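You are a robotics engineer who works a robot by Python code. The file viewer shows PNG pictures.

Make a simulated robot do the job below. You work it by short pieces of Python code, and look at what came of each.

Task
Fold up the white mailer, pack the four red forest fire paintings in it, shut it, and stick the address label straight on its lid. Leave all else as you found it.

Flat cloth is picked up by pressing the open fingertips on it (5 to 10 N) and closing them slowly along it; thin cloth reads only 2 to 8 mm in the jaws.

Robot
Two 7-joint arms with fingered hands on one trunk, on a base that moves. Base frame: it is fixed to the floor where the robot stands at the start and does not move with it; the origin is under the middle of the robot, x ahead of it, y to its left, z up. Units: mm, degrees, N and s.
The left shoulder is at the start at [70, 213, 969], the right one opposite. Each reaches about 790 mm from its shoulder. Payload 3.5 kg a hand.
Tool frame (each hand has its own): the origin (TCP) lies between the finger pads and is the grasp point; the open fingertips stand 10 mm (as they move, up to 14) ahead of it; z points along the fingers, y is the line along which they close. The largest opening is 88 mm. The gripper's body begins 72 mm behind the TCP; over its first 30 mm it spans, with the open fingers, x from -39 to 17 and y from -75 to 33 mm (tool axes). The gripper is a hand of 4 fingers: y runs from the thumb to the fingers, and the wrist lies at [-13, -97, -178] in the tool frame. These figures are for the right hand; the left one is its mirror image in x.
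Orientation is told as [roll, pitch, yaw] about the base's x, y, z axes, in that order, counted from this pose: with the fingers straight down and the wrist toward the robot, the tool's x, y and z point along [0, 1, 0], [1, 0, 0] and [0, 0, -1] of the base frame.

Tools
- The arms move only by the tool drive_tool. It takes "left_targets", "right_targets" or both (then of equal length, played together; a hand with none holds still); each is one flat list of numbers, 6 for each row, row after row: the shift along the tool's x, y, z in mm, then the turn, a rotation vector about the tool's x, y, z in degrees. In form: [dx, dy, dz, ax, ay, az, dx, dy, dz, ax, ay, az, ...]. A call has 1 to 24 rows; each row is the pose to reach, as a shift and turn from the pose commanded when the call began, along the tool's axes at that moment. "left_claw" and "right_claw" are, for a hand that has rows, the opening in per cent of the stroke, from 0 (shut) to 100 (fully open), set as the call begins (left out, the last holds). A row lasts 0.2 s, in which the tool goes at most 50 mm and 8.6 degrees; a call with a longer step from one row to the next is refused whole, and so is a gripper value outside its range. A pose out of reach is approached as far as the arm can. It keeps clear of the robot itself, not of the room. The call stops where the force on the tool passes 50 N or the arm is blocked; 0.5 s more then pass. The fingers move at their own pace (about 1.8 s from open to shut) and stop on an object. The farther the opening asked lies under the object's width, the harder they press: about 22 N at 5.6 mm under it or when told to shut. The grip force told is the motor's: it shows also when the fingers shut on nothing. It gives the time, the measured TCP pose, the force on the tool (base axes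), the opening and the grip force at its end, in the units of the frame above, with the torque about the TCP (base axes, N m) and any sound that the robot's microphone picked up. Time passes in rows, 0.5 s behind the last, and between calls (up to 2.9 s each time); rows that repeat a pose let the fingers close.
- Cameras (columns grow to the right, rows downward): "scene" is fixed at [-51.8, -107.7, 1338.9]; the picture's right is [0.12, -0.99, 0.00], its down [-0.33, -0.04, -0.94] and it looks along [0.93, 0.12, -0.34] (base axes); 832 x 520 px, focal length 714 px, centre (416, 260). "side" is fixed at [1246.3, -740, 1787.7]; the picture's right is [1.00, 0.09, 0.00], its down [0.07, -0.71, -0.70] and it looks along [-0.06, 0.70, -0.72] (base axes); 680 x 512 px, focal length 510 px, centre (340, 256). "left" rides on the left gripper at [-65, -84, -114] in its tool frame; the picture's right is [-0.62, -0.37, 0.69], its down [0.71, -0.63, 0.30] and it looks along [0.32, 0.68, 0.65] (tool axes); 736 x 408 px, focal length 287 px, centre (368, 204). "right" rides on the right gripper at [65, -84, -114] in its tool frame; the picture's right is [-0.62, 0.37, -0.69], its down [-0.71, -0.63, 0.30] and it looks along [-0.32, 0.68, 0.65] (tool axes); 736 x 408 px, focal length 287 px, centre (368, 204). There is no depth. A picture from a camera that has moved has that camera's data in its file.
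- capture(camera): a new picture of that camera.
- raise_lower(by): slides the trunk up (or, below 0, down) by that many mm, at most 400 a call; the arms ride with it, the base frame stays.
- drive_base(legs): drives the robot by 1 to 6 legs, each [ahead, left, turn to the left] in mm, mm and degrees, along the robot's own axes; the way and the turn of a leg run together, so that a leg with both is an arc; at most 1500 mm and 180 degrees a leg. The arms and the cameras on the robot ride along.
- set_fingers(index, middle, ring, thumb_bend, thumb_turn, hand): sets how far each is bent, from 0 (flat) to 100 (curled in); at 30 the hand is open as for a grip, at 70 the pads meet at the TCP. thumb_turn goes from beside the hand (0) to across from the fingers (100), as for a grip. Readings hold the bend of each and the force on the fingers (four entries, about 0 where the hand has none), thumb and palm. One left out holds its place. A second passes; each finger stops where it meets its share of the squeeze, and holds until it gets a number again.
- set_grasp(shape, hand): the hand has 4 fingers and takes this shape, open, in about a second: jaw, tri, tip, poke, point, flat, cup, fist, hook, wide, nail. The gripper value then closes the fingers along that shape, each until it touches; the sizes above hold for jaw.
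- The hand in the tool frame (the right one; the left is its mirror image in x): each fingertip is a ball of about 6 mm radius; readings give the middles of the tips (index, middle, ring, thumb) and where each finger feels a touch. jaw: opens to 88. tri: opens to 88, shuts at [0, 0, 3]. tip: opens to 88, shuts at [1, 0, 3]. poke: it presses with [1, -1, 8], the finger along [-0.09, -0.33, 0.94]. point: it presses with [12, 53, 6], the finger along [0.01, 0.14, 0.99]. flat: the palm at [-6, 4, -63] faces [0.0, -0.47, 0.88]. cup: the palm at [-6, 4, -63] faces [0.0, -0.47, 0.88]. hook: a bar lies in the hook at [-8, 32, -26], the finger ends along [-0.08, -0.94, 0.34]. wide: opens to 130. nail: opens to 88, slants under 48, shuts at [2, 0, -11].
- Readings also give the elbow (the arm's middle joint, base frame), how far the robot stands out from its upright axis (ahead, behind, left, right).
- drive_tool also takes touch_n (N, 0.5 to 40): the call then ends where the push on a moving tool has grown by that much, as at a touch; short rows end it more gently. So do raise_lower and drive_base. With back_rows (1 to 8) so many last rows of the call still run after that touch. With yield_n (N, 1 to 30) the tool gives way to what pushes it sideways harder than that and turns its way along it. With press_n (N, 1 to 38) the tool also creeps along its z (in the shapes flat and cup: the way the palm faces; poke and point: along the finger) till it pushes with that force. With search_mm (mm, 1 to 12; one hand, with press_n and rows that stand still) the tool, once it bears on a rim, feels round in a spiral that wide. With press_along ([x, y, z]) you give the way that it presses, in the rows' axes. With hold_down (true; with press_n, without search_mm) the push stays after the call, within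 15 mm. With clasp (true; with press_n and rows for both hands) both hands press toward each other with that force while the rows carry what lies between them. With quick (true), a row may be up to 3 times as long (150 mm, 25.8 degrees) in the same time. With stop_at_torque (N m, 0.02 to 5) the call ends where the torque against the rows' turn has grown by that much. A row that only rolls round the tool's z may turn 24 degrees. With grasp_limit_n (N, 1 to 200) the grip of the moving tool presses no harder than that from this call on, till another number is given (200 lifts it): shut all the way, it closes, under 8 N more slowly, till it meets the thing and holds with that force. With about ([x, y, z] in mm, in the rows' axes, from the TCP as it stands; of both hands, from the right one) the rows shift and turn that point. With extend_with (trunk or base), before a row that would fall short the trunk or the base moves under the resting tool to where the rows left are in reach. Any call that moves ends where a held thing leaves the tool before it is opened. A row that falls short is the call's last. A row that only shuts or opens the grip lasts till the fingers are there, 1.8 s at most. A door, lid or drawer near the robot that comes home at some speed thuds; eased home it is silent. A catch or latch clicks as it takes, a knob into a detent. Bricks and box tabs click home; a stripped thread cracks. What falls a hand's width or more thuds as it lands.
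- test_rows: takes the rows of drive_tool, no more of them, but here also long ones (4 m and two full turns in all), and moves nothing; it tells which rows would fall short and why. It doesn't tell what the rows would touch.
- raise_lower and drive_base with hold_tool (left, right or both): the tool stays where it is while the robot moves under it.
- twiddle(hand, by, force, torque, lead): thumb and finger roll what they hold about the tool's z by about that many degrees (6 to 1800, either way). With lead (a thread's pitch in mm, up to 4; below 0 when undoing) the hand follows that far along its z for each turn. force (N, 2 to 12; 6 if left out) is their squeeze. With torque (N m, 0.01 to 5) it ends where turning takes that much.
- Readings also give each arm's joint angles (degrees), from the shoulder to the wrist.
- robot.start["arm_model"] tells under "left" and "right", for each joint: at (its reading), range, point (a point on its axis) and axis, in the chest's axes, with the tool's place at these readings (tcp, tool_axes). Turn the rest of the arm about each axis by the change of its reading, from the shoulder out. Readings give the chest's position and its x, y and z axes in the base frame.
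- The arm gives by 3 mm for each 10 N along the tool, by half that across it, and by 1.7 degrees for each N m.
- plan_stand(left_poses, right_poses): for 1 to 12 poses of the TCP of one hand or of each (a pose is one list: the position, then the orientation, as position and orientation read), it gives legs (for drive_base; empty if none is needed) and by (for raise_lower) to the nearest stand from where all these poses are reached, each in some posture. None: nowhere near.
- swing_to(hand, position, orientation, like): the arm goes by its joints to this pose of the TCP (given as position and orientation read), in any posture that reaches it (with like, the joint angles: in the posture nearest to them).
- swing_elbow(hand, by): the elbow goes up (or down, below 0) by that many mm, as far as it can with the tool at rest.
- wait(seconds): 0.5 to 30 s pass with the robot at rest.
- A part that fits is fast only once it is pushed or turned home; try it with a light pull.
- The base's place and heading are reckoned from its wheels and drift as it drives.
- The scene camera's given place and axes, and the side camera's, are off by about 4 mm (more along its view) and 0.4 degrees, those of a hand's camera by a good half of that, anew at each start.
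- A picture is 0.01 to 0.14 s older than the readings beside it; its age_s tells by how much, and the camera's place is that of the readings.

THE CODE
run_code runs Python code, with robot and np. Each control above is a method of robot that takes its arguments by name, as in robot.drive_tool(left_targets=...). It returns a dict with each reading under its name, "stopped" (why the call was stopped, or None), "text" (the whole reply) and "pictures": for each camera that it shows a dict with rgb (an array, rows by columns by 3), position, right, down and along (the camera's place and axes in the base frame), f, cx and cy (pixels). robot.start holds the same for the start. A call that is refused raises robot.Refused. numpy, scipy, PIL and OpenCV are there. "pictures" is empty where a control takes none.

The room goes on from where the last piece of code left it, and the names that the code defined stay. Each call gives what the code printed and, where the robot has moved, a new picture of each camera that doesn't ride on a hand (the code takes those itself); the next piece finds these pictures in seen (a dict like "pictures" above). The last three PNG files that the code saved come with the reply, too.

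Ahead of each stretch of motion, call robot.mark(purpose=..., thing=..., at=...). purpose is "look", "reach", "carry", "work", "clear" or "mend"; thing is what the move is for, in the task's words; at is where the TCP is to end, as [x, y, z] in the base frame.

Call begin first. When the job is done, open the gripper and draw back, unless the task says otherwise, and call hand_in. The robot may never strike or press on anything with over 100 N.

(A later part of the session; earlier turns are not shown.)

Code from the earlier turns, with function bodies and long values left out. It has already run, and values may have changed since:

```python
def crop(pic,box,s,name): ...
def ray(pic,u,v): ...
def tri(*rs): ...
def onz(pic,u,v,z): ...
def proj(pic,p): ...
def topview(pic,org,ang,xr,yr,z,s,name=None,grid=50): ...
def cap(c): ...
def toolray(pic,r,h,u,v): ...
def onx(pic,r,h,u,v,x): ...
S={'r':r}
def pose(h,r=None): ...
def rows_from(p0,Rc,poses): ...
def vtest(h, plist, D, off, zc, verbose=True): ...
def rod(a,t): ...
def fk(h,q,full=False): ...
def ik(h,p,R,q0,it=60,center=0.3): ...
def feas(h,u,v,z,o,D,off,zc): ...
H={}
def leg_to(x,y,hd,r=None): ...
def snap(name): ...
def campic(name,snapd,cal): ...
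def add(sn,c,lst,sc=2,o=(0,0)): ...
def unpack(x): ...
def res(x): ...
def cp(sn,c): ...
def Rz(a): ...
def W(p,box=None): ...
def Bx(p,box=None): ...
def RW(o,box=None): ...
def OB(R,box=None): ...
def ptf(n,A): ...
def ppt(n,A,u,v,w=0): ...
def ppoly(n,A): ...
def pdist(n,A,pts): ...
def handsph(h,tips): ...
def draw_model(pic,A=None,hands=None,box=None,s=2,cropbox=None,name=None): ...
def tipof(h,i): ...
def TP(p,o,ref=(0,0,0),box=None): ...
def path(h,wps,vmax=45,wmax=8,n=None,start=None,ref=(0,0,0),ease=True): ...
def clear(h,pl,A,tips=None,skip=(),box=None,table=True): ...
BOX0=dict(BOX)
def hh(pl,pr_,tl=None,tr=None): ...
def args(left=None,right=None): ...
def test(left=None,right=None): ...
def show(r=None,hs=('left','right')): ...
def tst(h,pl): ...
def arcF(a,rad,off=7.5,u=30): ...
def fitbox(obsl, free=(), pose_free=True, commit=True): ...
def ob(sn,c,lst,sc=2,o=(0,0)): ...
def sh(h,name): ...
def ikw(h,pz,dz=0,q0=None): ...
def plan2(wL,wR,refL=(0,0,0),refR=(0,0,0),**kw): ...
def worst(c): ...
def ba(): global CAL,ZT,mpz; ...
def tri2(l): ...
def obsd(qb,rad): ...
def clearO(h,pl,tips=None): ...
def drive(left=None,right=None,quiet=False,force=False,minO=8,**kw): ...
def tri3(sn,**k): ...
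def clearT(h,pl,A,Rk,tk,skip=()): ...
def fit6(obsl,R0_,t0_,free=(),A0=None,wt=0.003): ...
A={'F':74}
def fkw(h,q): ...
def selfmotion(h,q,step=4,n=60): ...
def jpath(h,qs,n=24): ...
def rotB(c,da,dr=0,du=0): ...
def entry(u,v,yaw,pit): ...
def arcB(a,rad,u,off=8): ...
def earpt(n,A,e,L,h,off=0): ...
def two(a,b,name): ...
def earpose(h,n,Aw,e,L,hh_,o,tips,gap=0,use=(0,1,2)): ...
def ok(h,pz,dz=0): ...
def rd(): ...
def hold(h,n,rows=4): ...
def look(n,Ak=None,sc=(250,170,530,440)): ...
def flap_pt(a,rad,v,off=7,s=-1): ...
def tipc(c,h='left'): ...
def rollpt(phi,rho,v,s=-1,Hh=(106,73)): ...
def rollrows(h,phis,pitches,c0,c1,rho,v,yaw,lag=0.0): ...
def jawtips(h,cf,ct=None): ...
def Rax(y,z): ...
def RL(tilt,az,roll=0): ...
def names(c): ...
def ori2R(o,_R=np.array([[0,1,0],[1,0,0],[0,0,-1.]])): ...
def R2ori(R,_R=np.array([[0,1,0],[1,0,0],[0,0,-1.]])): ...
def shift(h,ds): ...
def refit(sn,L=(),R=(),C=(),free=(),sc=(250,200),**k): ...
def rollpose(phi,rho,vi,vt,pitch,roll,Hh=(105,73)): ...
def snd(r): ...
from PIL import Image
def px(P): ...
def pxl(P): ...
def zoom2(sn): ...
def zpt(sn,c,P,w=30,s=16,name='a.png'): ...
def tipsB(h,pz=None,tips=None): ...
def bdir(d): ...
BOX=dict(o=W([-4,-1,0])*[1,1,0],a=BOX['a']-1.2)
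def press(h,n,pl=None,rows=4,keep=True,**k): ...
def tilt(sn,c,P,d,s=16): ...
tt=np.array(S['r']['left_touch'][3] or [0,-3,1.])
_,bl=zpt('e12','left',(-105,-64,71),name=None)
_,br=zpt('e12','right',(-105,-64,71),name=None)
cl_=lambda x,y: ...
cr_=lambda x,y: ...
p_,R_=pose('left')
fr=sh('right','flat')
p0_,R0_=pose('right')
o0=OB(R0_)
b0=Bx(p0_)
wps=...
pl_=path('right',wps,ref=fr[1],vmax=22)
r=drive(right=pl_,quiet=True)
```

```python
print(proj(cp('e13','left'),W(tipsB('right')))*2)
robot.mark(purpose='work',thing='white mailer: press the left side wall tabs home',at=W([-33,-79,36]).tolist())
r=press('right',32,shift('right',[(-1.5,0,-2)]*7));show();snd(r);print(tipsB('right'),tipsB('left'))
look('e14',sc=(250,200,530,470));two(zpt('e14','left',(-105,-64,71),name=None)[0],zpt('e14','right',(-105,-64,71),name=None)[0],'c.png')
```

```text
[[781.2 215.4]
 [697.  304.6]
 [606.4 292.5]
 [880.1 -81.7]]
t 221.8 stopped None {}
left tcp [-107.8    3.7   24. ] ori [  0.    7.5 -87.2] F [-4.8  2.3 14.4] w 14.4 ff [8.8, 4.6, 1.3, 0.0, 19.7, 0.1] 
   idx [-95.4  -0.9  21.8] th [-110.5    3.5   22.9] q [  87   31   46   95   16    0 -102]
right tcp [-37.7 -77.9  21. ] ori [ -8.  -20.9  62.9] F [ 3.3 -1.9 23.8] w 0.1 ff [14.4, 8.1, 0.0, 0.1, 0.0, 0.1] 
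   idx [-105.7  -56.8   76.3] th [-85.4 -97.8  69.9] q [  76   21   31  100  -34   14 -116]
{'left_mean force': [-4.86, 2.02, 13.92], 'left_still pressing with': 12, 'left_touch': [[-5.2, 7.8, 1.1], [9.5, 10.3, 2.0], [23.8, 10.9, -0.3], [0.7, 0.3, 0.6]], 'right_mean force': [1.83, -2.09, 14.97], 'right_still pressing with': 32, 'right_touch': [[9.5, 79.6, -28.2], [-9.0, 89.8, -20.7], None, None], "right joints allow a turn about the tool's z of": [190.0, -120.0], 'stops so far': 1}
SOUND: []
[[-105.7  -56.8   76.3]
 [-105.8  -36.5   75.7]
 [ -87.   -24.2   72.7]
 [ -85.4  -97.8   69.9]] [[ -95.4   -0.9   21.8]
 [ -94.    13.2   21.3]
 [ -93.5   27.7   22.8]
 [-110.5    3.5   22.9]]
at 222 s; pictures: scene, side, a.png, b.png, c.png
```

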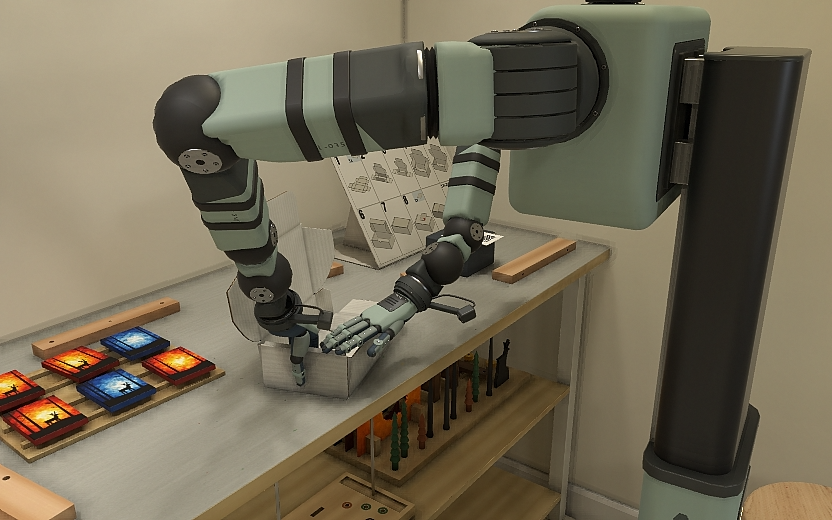

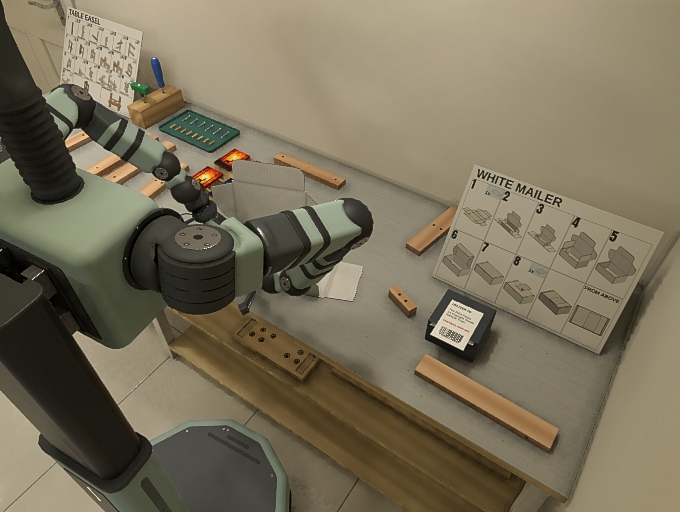

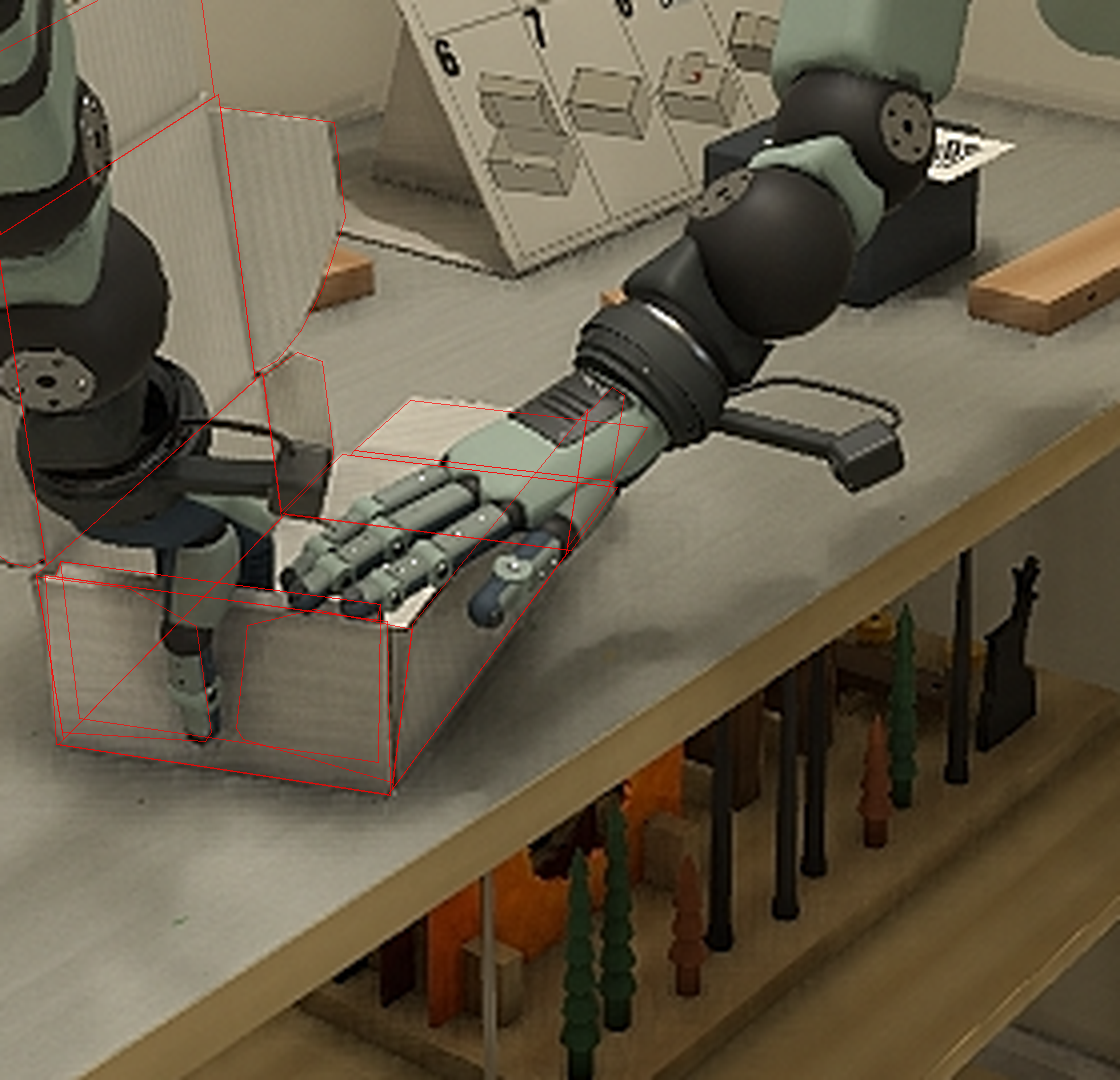

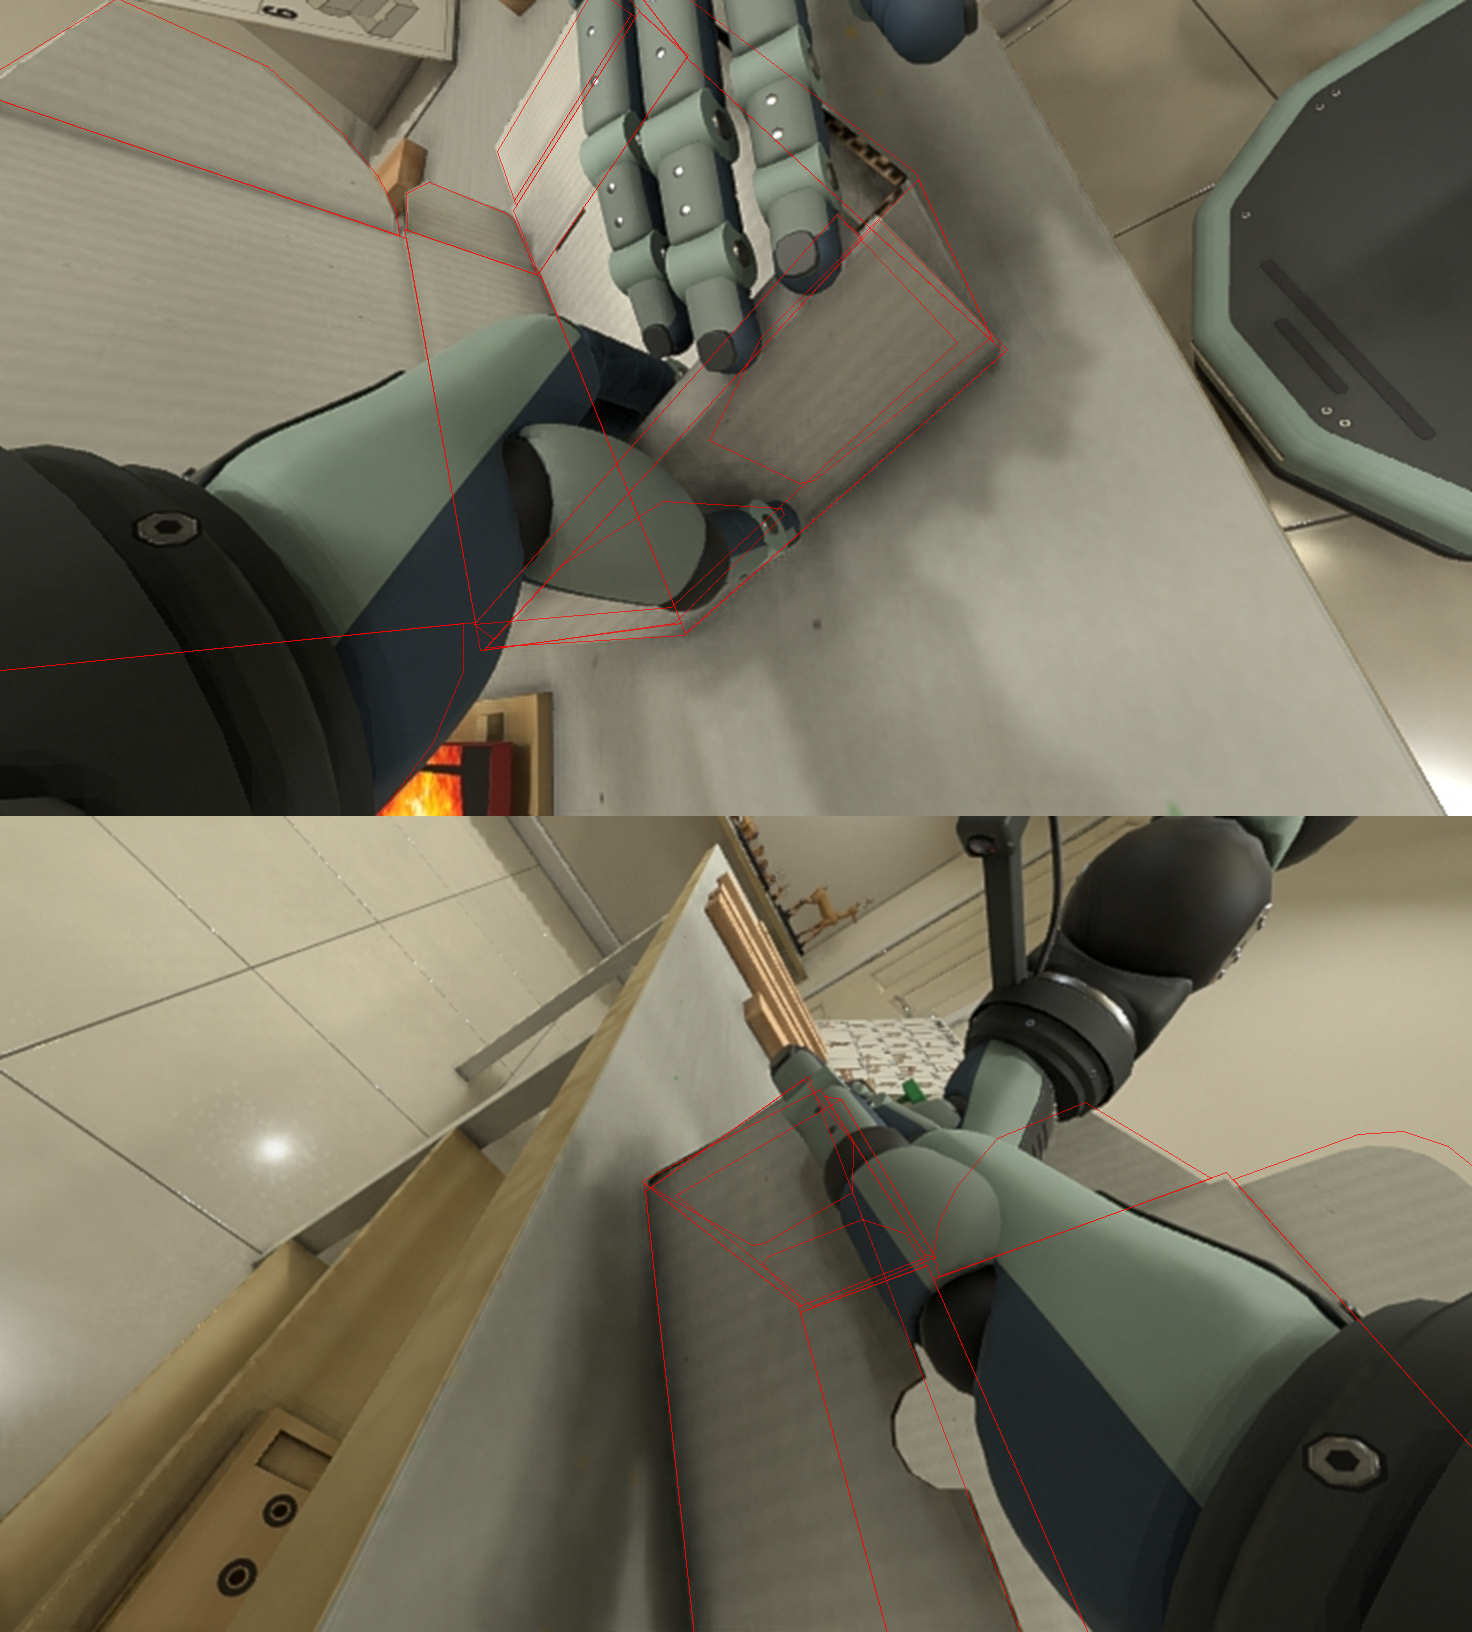

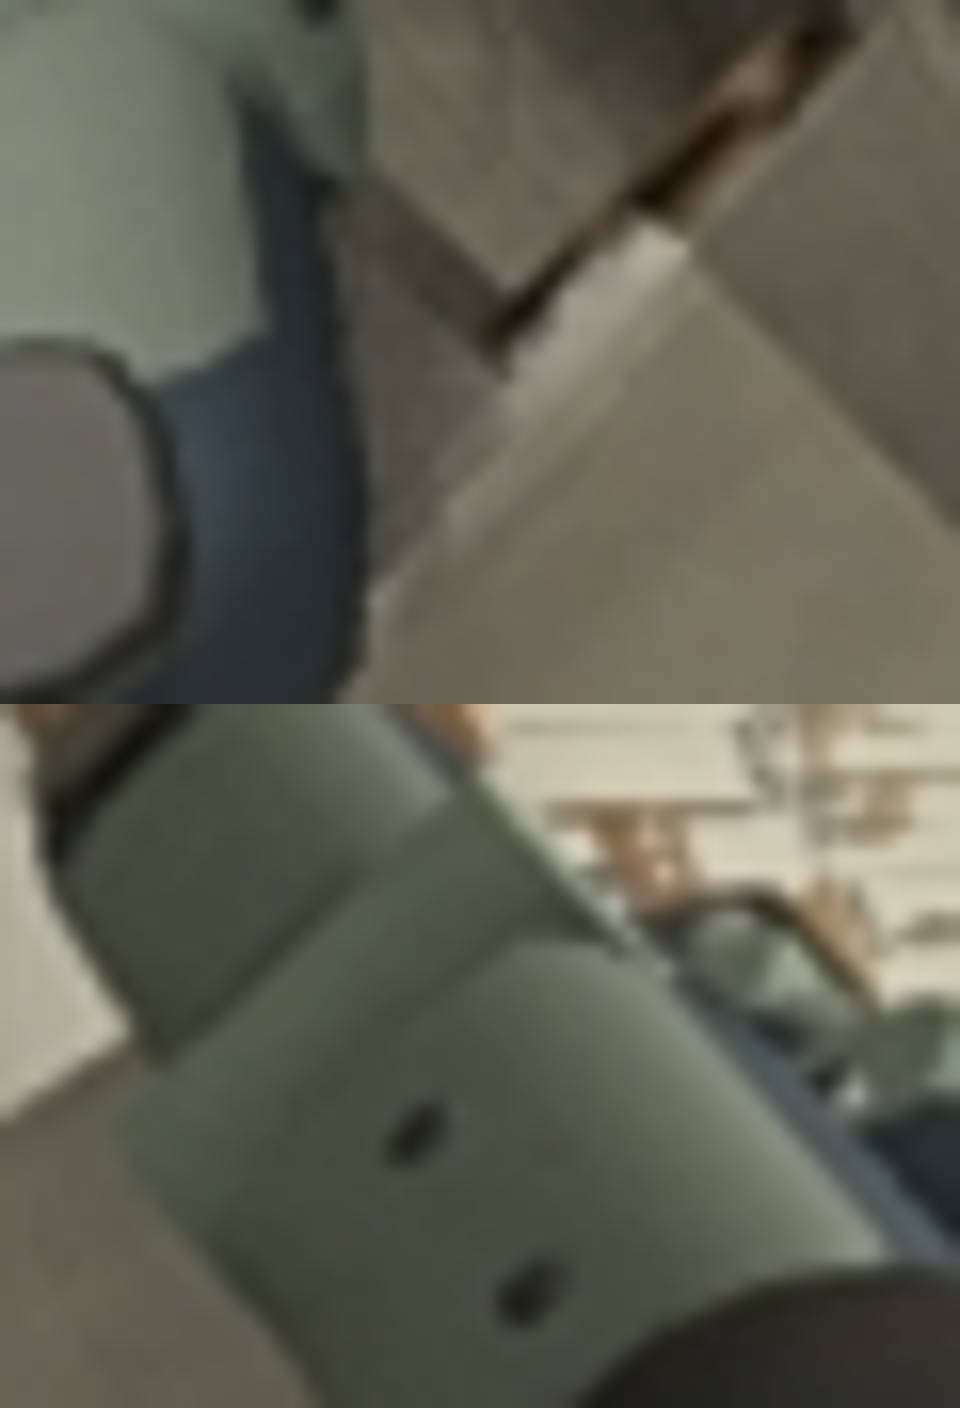

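```python
S['r']=r=robot.wait(seconds=0.5);show();snd(r)
def touches(h):
    p,R=pose(h);return [None if t is None else Bx(p+R@np.array(t)).round(1).tolist() for t in S['r'].get(h+'_touch',[])]
print(touches('right'),touches('left'),tipsB('right'));print(r['text'])
snap('e15');two(zpt('e15','left',(-105,-20,71),w=60,s=8,name=None)[0],zpt('e12','left',(-105,-20,71),w=60,s=8,name=None)[0],'c.png')
```

```text
t 222.3 stopped None {}
left tcp [-107.9    3.7   24. ] ori [  0.    7.5 -87.2] F [-3.9  1.9 13.5] w 14.3 ff [8.9, 4.6, 1.5, 0.0, 19.2, 0.0] 
   idx [-95.5  -0.9  21.8] th [-110.6    3.4   22.9] q [  87   31   46   95   16    0 -102]
right tcp [-38.2 -76.4  18.3] ori [ -8.  -21.2  62.9] F [ 2.4 -2.2 24.1] w 0.1 ff [9.5, 13.4, 0.1, 0.1, 0.0, 0.1] 
   idx [-107.   -58.1   76.1] th [-85.7 -96.4  67.4] q [  75   20   31   99  -34   14 -116]
{'left_mean force': [-4.07, 2.73, 14.16], 'left_still pressing with': 12, 'left_touch': [[-4.7, 9.0, 2.3], [9.4, 10.1, 1.9], [24.5, 10.7, 0.1], [0.0, -0.7, -0.2]], 'right_mean force': [1.64, -2.72, 23.91], 'right_still pressing with': 32, 'right_touch': [[9.3, 82.9, -28.0], [-9.2, 89.5, -25.8], None, None], 'stops so far': 1}
SOUND: []
[[-104.5, -57.2, 72.9], [-101.3, -37.9, 75.6], None, None] [[-99.0, -0.6, 20.5], [-98.6, 13.5, 20.8], [-98.5, 28.7, 22.5], [-108.5, 3.6, 24.2]] [[-107.   -58.1   76.1]
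 [-106.4  -35.    76.3]
 [ -87.2  -22.8   70.4]
 [ -85.7  -96.4   67.4]]
clock: 222.3
left_position: [873.5, 164.3, 824.2]
left_orientation: [0.0, 7.5, -8.9]
left_contact_force: [-3.4, 2.6, 13.5]
left_mean force: [-4.07, 2.73, 14.16]
left_still pressing with: 12
left_torque: [0.0, -0.07, -0.02]
left_width: 14.3
left_gripper_force: 21.4
left_shape: jaw
left_bend: [67.0, 64.0, 63.0, 73.0, 100.0]
left_finger forces: [8.9, 4.6, 1.5, 0.0, 19.2, 0.0]
left_fingertips: [[-5.2, 12.3, 0.6], [8.8, 14.4, 0.8], [23.3, 15.4, -0.9], [-0.1, -2.6, 1.4]]
left_touch: [[-4.7, 9.0, 2.3], [9.4, 10.1, 1.9], [24.5, 10.7, 0.1], [0.0, -0.7, -0.2]]
left_joint angles: [86.7, 31.2, 45.9, 95.1, 15.5, 0.5, -102.3]
left_elbow: [613.9, 180.4, 1236.1]
right_position: [925.5, 71.8, 818.5]
right_orientation: [-8.0, -21.2, 141.2]
right_contact_force: [1.9, -2.6, 24.1]
right_mean force: [1.64, -2.72, 23.91]
right_still pressing with: 32
right_torque: [1.17, 1.54, 0.03]
right_width: 0.1
right_gripper_force: 0.1
right_shape: flat
right_bend: [0.0, 0.0, 1.0, 32.0, 0.0]
right_finger forces: [9.5, 13.4, 0.1, 0.1, 0.0, 0.1]
right_fingertips: [[11.0, 85.8, -30.6], [-9.2, 95.2, -24.3], [-28.4, 82.3, -20.2], [34.4, 48.7, -39.0]]
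right_touch: [[9.3, 82.9, -28.0], [-9.2, 89.5, -25.8], -, -]
right_joint angles: [75.3, 20.5, 31.0, 98.9, -34.2, 13.8, -116.0]
right_elbow: [1196.7, -104.5, 1177.2]
trunk travel left (down, up): [-834.0, 6.0]
robot x, y, heading: [775.2, -269.0, 64.0]
stands out: [480.0, 265.0, 426.0, 374.0]
chest position: [778.3, -272.1, 1271.2]
chest axes: [[0.4397, 0.8981, 0.0005], [-0.8981, 0.4397, 0.0], [-0.0002, -0.0004, 1.0]]
stops so far: 1
at 222 s; pictures: scene, side, c.png
```

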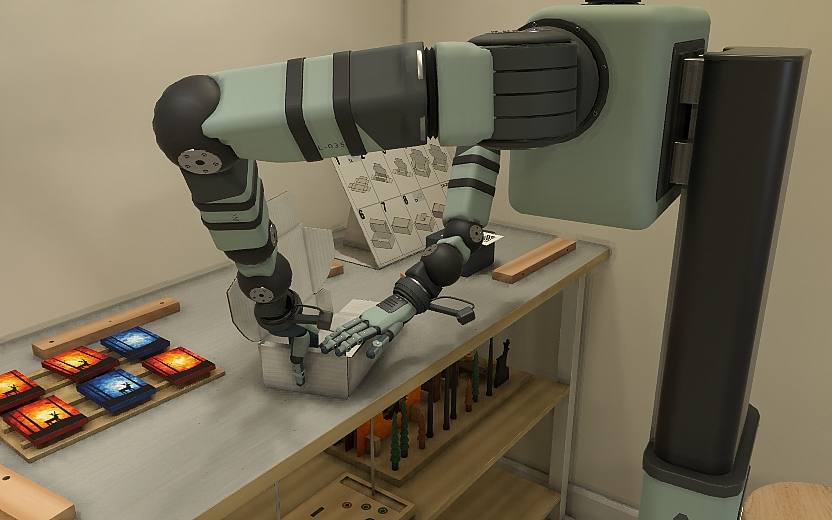

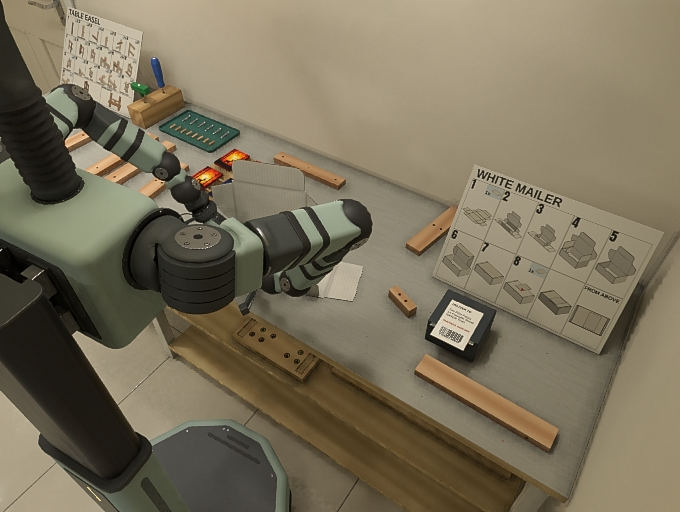

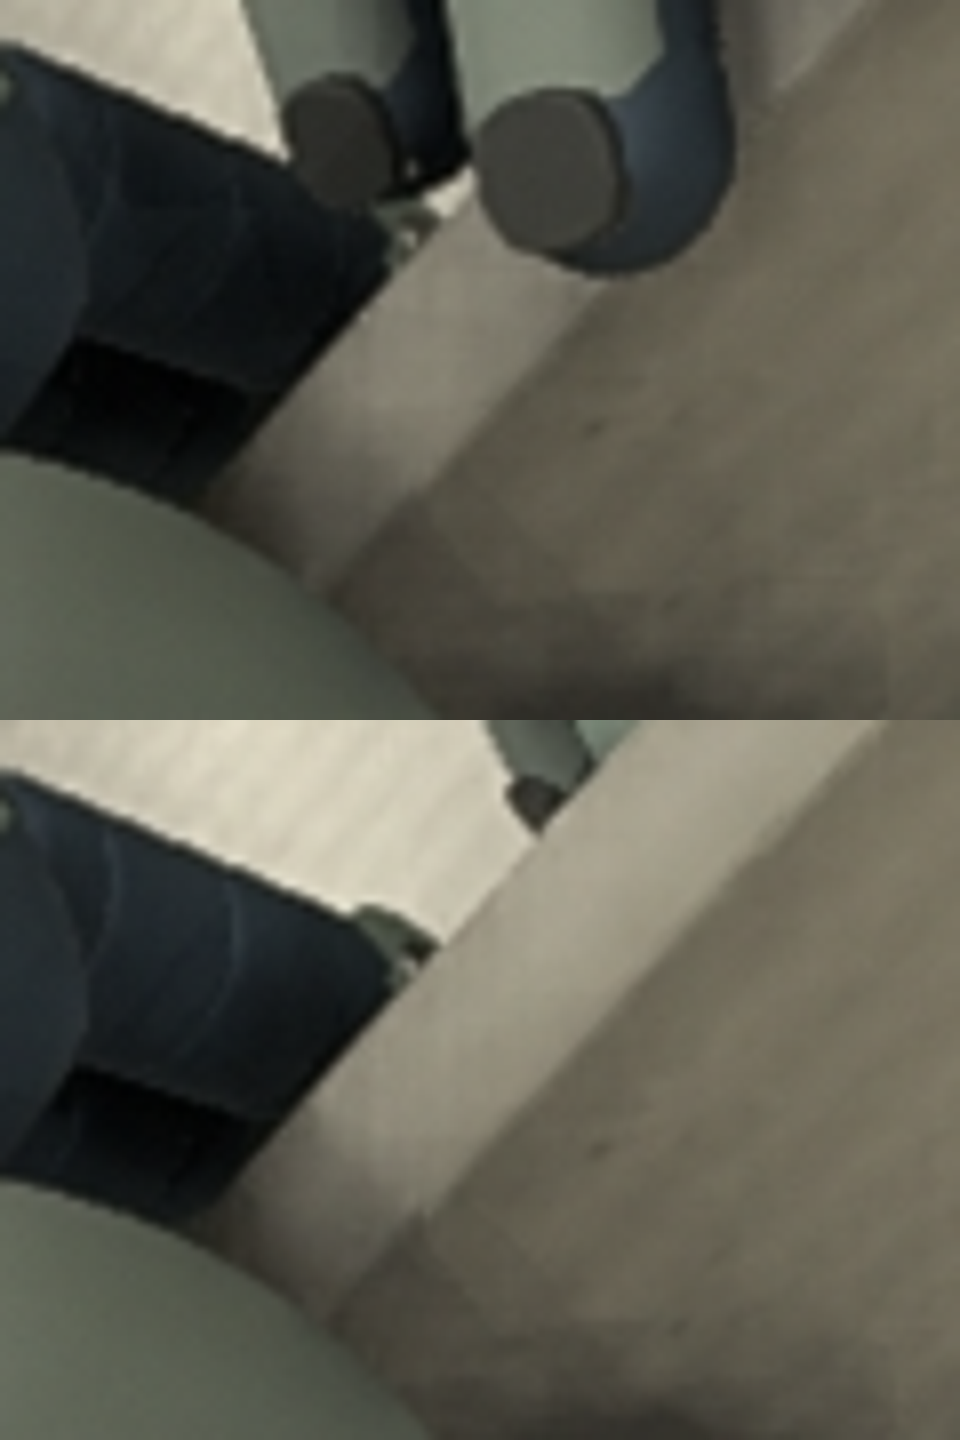

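```python
r=drive(left=shift('left',[(-1,0,2),(-2,0,4),(-2,0,4),(-2,0,4)]),quiet=True,left_claw=20);show();snd(r)
print(touches('right'),touches('left'),tipsB('right'))
look('e16',sc=(250,200,530,470));two(zpt('e16','left',(-105,-20,71),w=60,s=8,name=None)[0],zpt('e16','left',(-105,-64,71),name=None)[0],'c.png')
```

```text
t 223.6 stopped None {}
left tcp [-109.2    1.7   23.2] ori [ -0.3   7.8 -87.2] F [2.4 1.3 1.3] w 17.3 ff [1.5, 0.9, 0.3, 0.0, 0.1, 0.0] 
   idx [-94.8  -3.2  19.3] th [-114.4    2.5   23.3] q [  87   31   46   96   16    1 -102]
right tcp [-40.2 -75.4  19. ] ori [ -8.  -22.4  63. ] F [-2.4 -1.7 32.8] w 0.1 ff [16.4, 14.8, 0.0, 0.0, 0.0, 0.0] 
   idx [-108.4  -57.1   73.8] th [-86.8 -96.   68.8] q [  75   20   31   98  -36   13 -117]
{'left_mean force': [2.47, 1.0, 1.1], 'left_touch': [[-5.3, 10.5, 2.1], [8.2, 12.1, 1.3], None, None], 'right_mean force': [-1.79, -1.48, 31.82], 'right_still pressing with': 32, 'right_touch': [[9.8, 79.2, -28.7], [-9.1, 88.8, -20.0], None, None], "left joints allow a turn about the tool's z of": [130.0, -80.0], 'stops so far': 1}
SOUND: []
[[-102.5, -59.0, 74.2], [-103.4, -36.2, 72.3], None, None] [[-98.8, -3.1, 19.7], [-97.8, 10.4, 20.2], None, None] [[-108.4  -57.1   73.8]
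 [-106.8  -34.8   75.6]
 [ -88.4  -22.4   72.5]
 [ -86.8  -96.    68.8]]
at 224 s; pictures: scene, side, a.png, b.png, c.png
```

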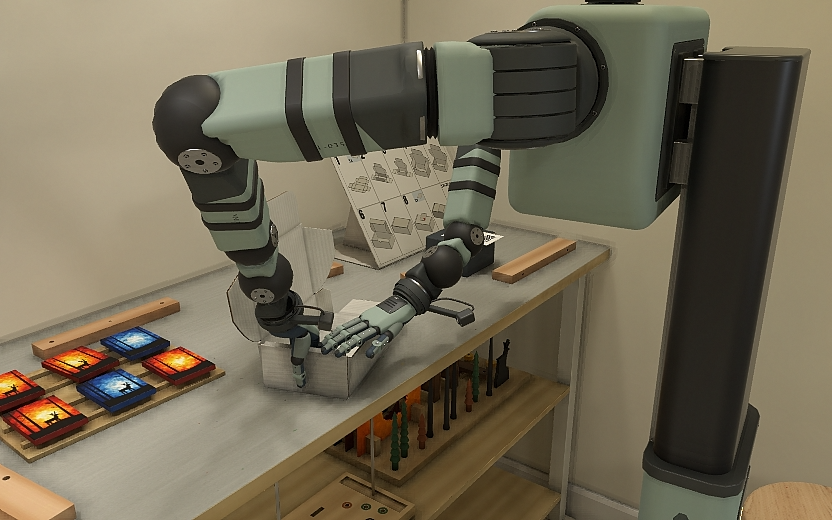

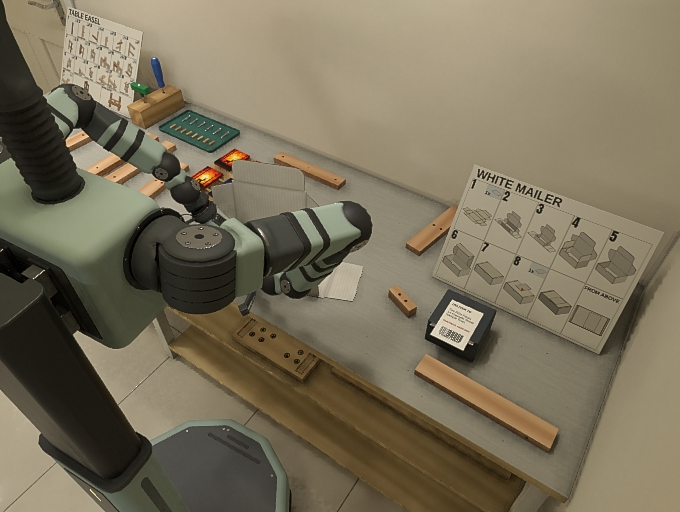

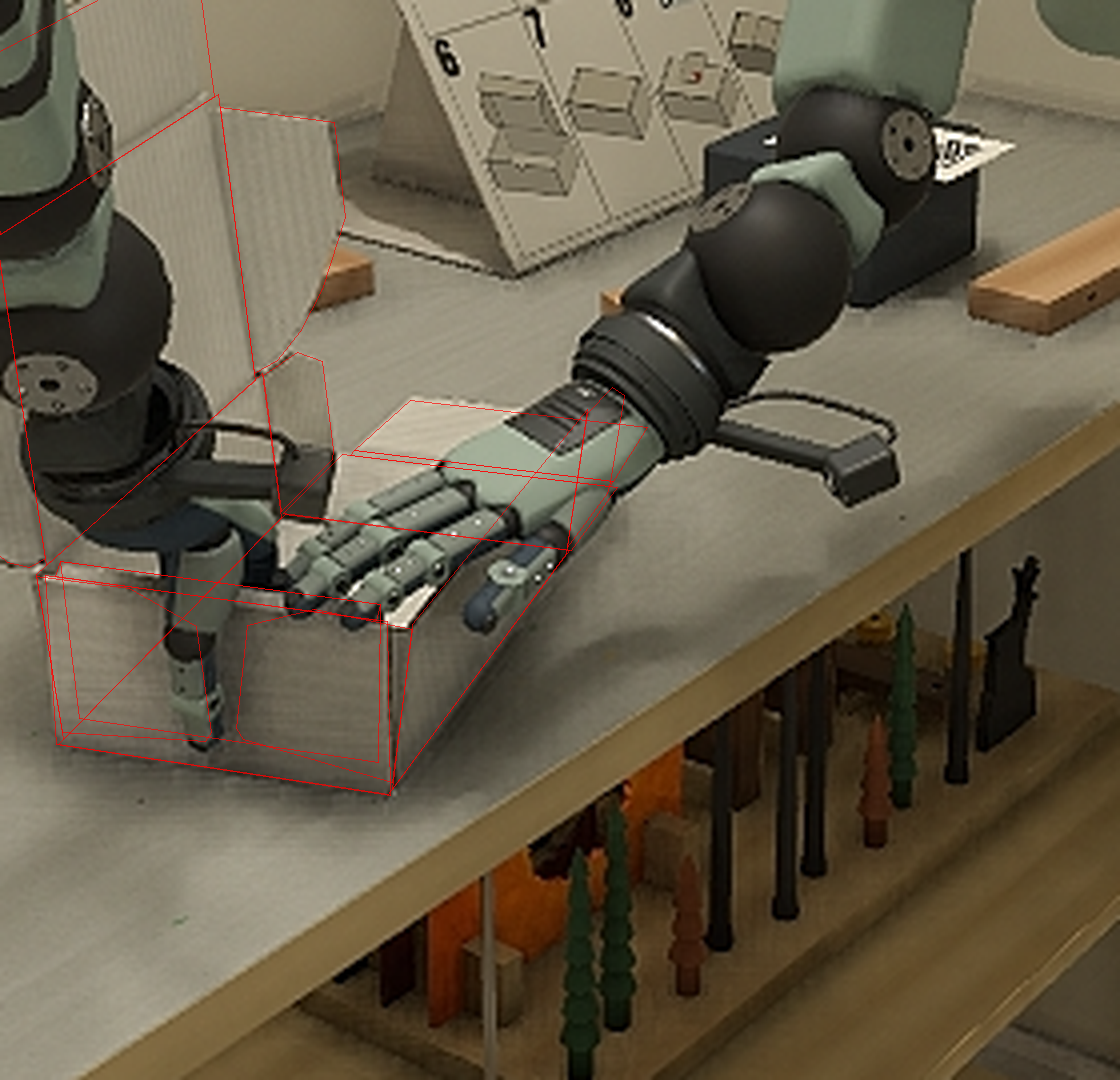

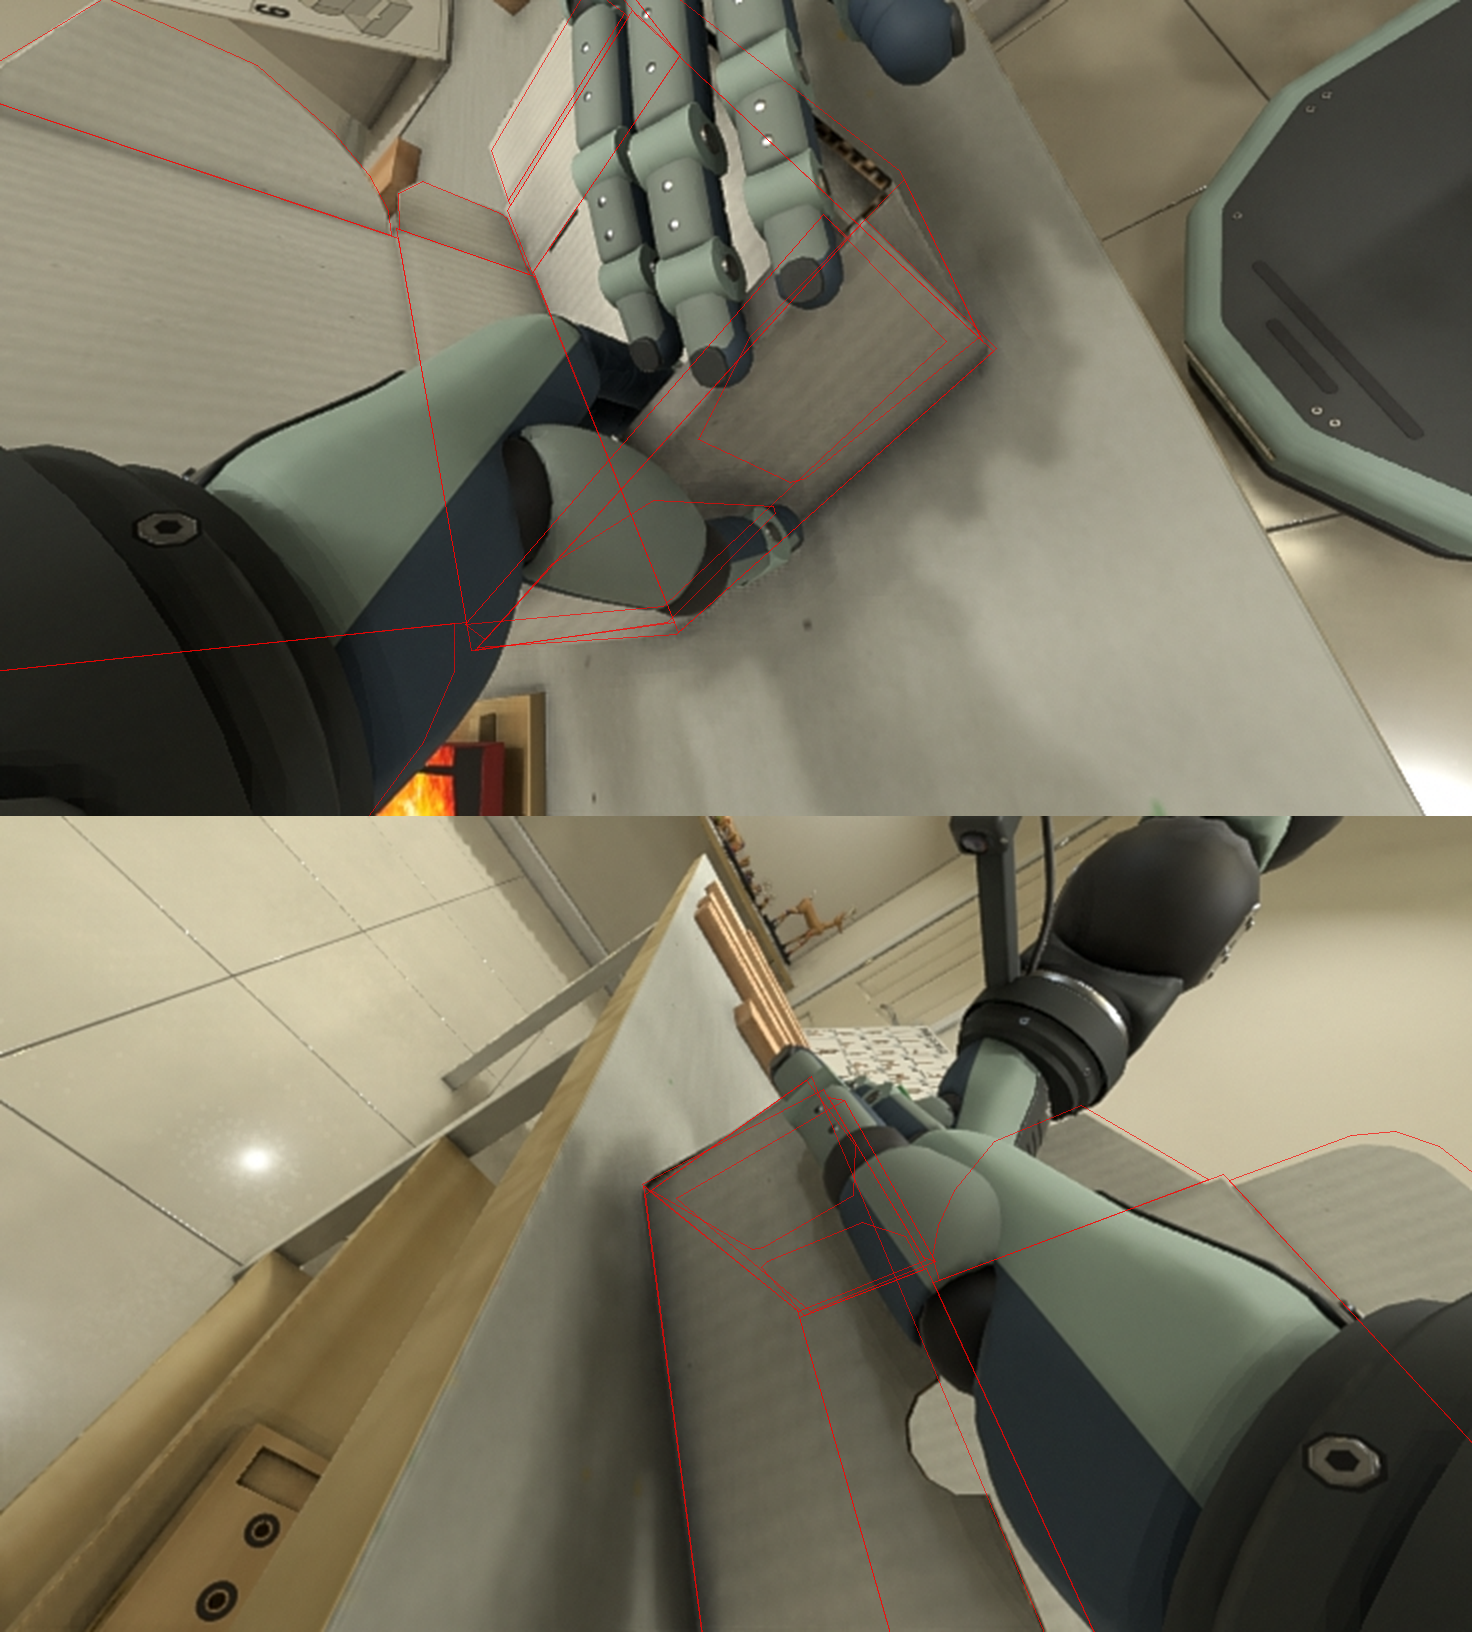

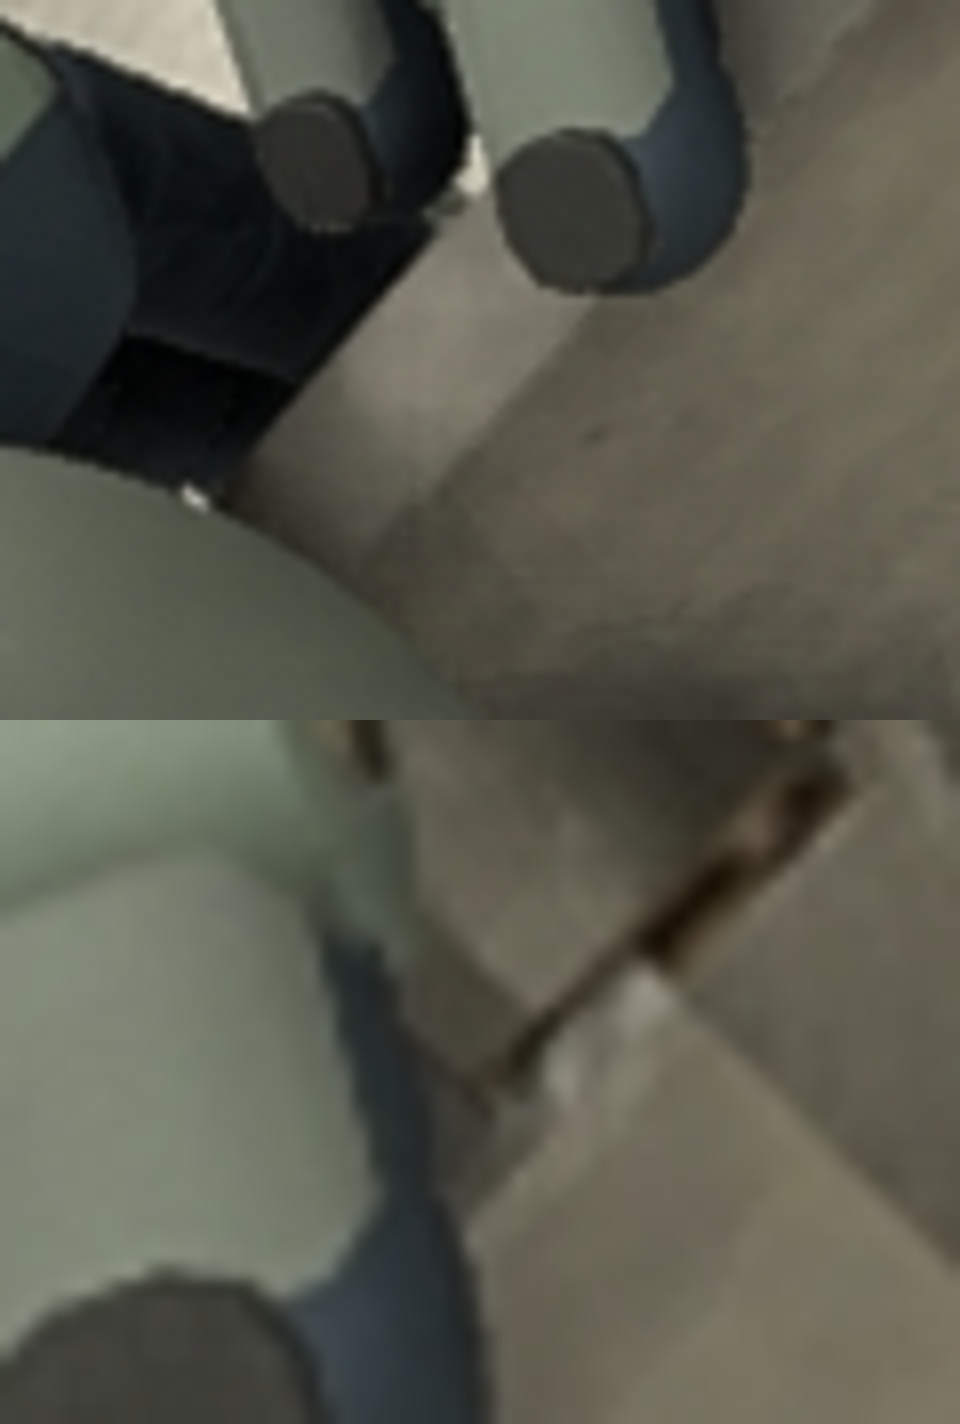

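```python
def mkbox(u,v,a): return dict(o=W([u,v,0],BOX0)*[1,1,0],a=BOX0['a']+a)
def tilt2(sn,c,bx,d,s=16):
    pc=cp(sn,c);f=lambda q:proj(pc,W(np.array([q],float),bx))[0]*s
    o=np.array((-107,-64,72.));J=np.c_[f(o+[1,0,0])-f(o),f(o+[0,0,1])-f(o)];x=np.linalg.solve(J,np.array(d,float));return x.round(1),np.degrees(np.arctan2(x[1],abs(x[0]))).round(0)
b5=mkbox(-100,4.7,24.55)
print('e5',tilt2('e5','right',b5,(165,45)),tilt2('e5','left',b5,(378-490,272-392)))
print('e7',tilt2('e7','right',b5,(170,85)),tilt2('e7','left',b5,(358-438,268-360)))
print('e12',tilt2('e12','right',BOX,(120,65)),tilt2('e12','left',BOX,(275-487,178-378)))
print(list(H.keys()))
# the right flap's tabs and slots, and the instruction sheet, from the best pictures
a=zpt('e12','left',(180,0,2),w=75,s=7,name=None)[0]
pc=cp('e7','left');b=Image.fromarray(pc['rgb']).crop((275,65,400,160)).resize((1000,760),Image.BICUBIC)
two(a,b,'a.png')
ps=cap('side');crop(ps,(425,155,670,360),5,'b.png')
```

```text
e5 (array([4.7, 3.8]), np.float64(39.0)) (array([0.8, 6.3]), np.float64(83.0))
e7 (array([5.6, 3.4]), np.float64(31.0)) (array([-18. ,   8.4]), np.float64(25.0))
e12 (array([5.2, 2.9]), np.float64(29.0)) (array([5.4, 3.2]), np.float64(31.0))
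['mid', 's1', 's2', 'a1', 'a2', 'a3', 'a4', 'a5', 'a6', 'b1', 'b2', 'b3', 'b4', 'b5', 'b6', 'b7', 'b8', 'b9', 'c1', 'c2', 'c3', 'c4', 'c5', 'c6', 'c2_0', 'd1', 'd2', 'd3', 'd4', 'd5', 'd6', 'd7', 'd8', 'd9', 'd10', 'd11', 'd12', 'd13a', 'd13', 'd14', 'd15a', 'd15', 'd16a', 'd16', 'd17', 'd18', 'd19', 'd20', 'd21', 'd22', 'd23', 'e0', 'e1', 'e2', 'e3', 'e4', 'e5', 'e6', 'e7', 'e8', 'e9', 'e10', 'e11', 'e12', 'e13', 'e14', 'e15', 'e16']
at 224 s; pictures: a.png, b.png
```

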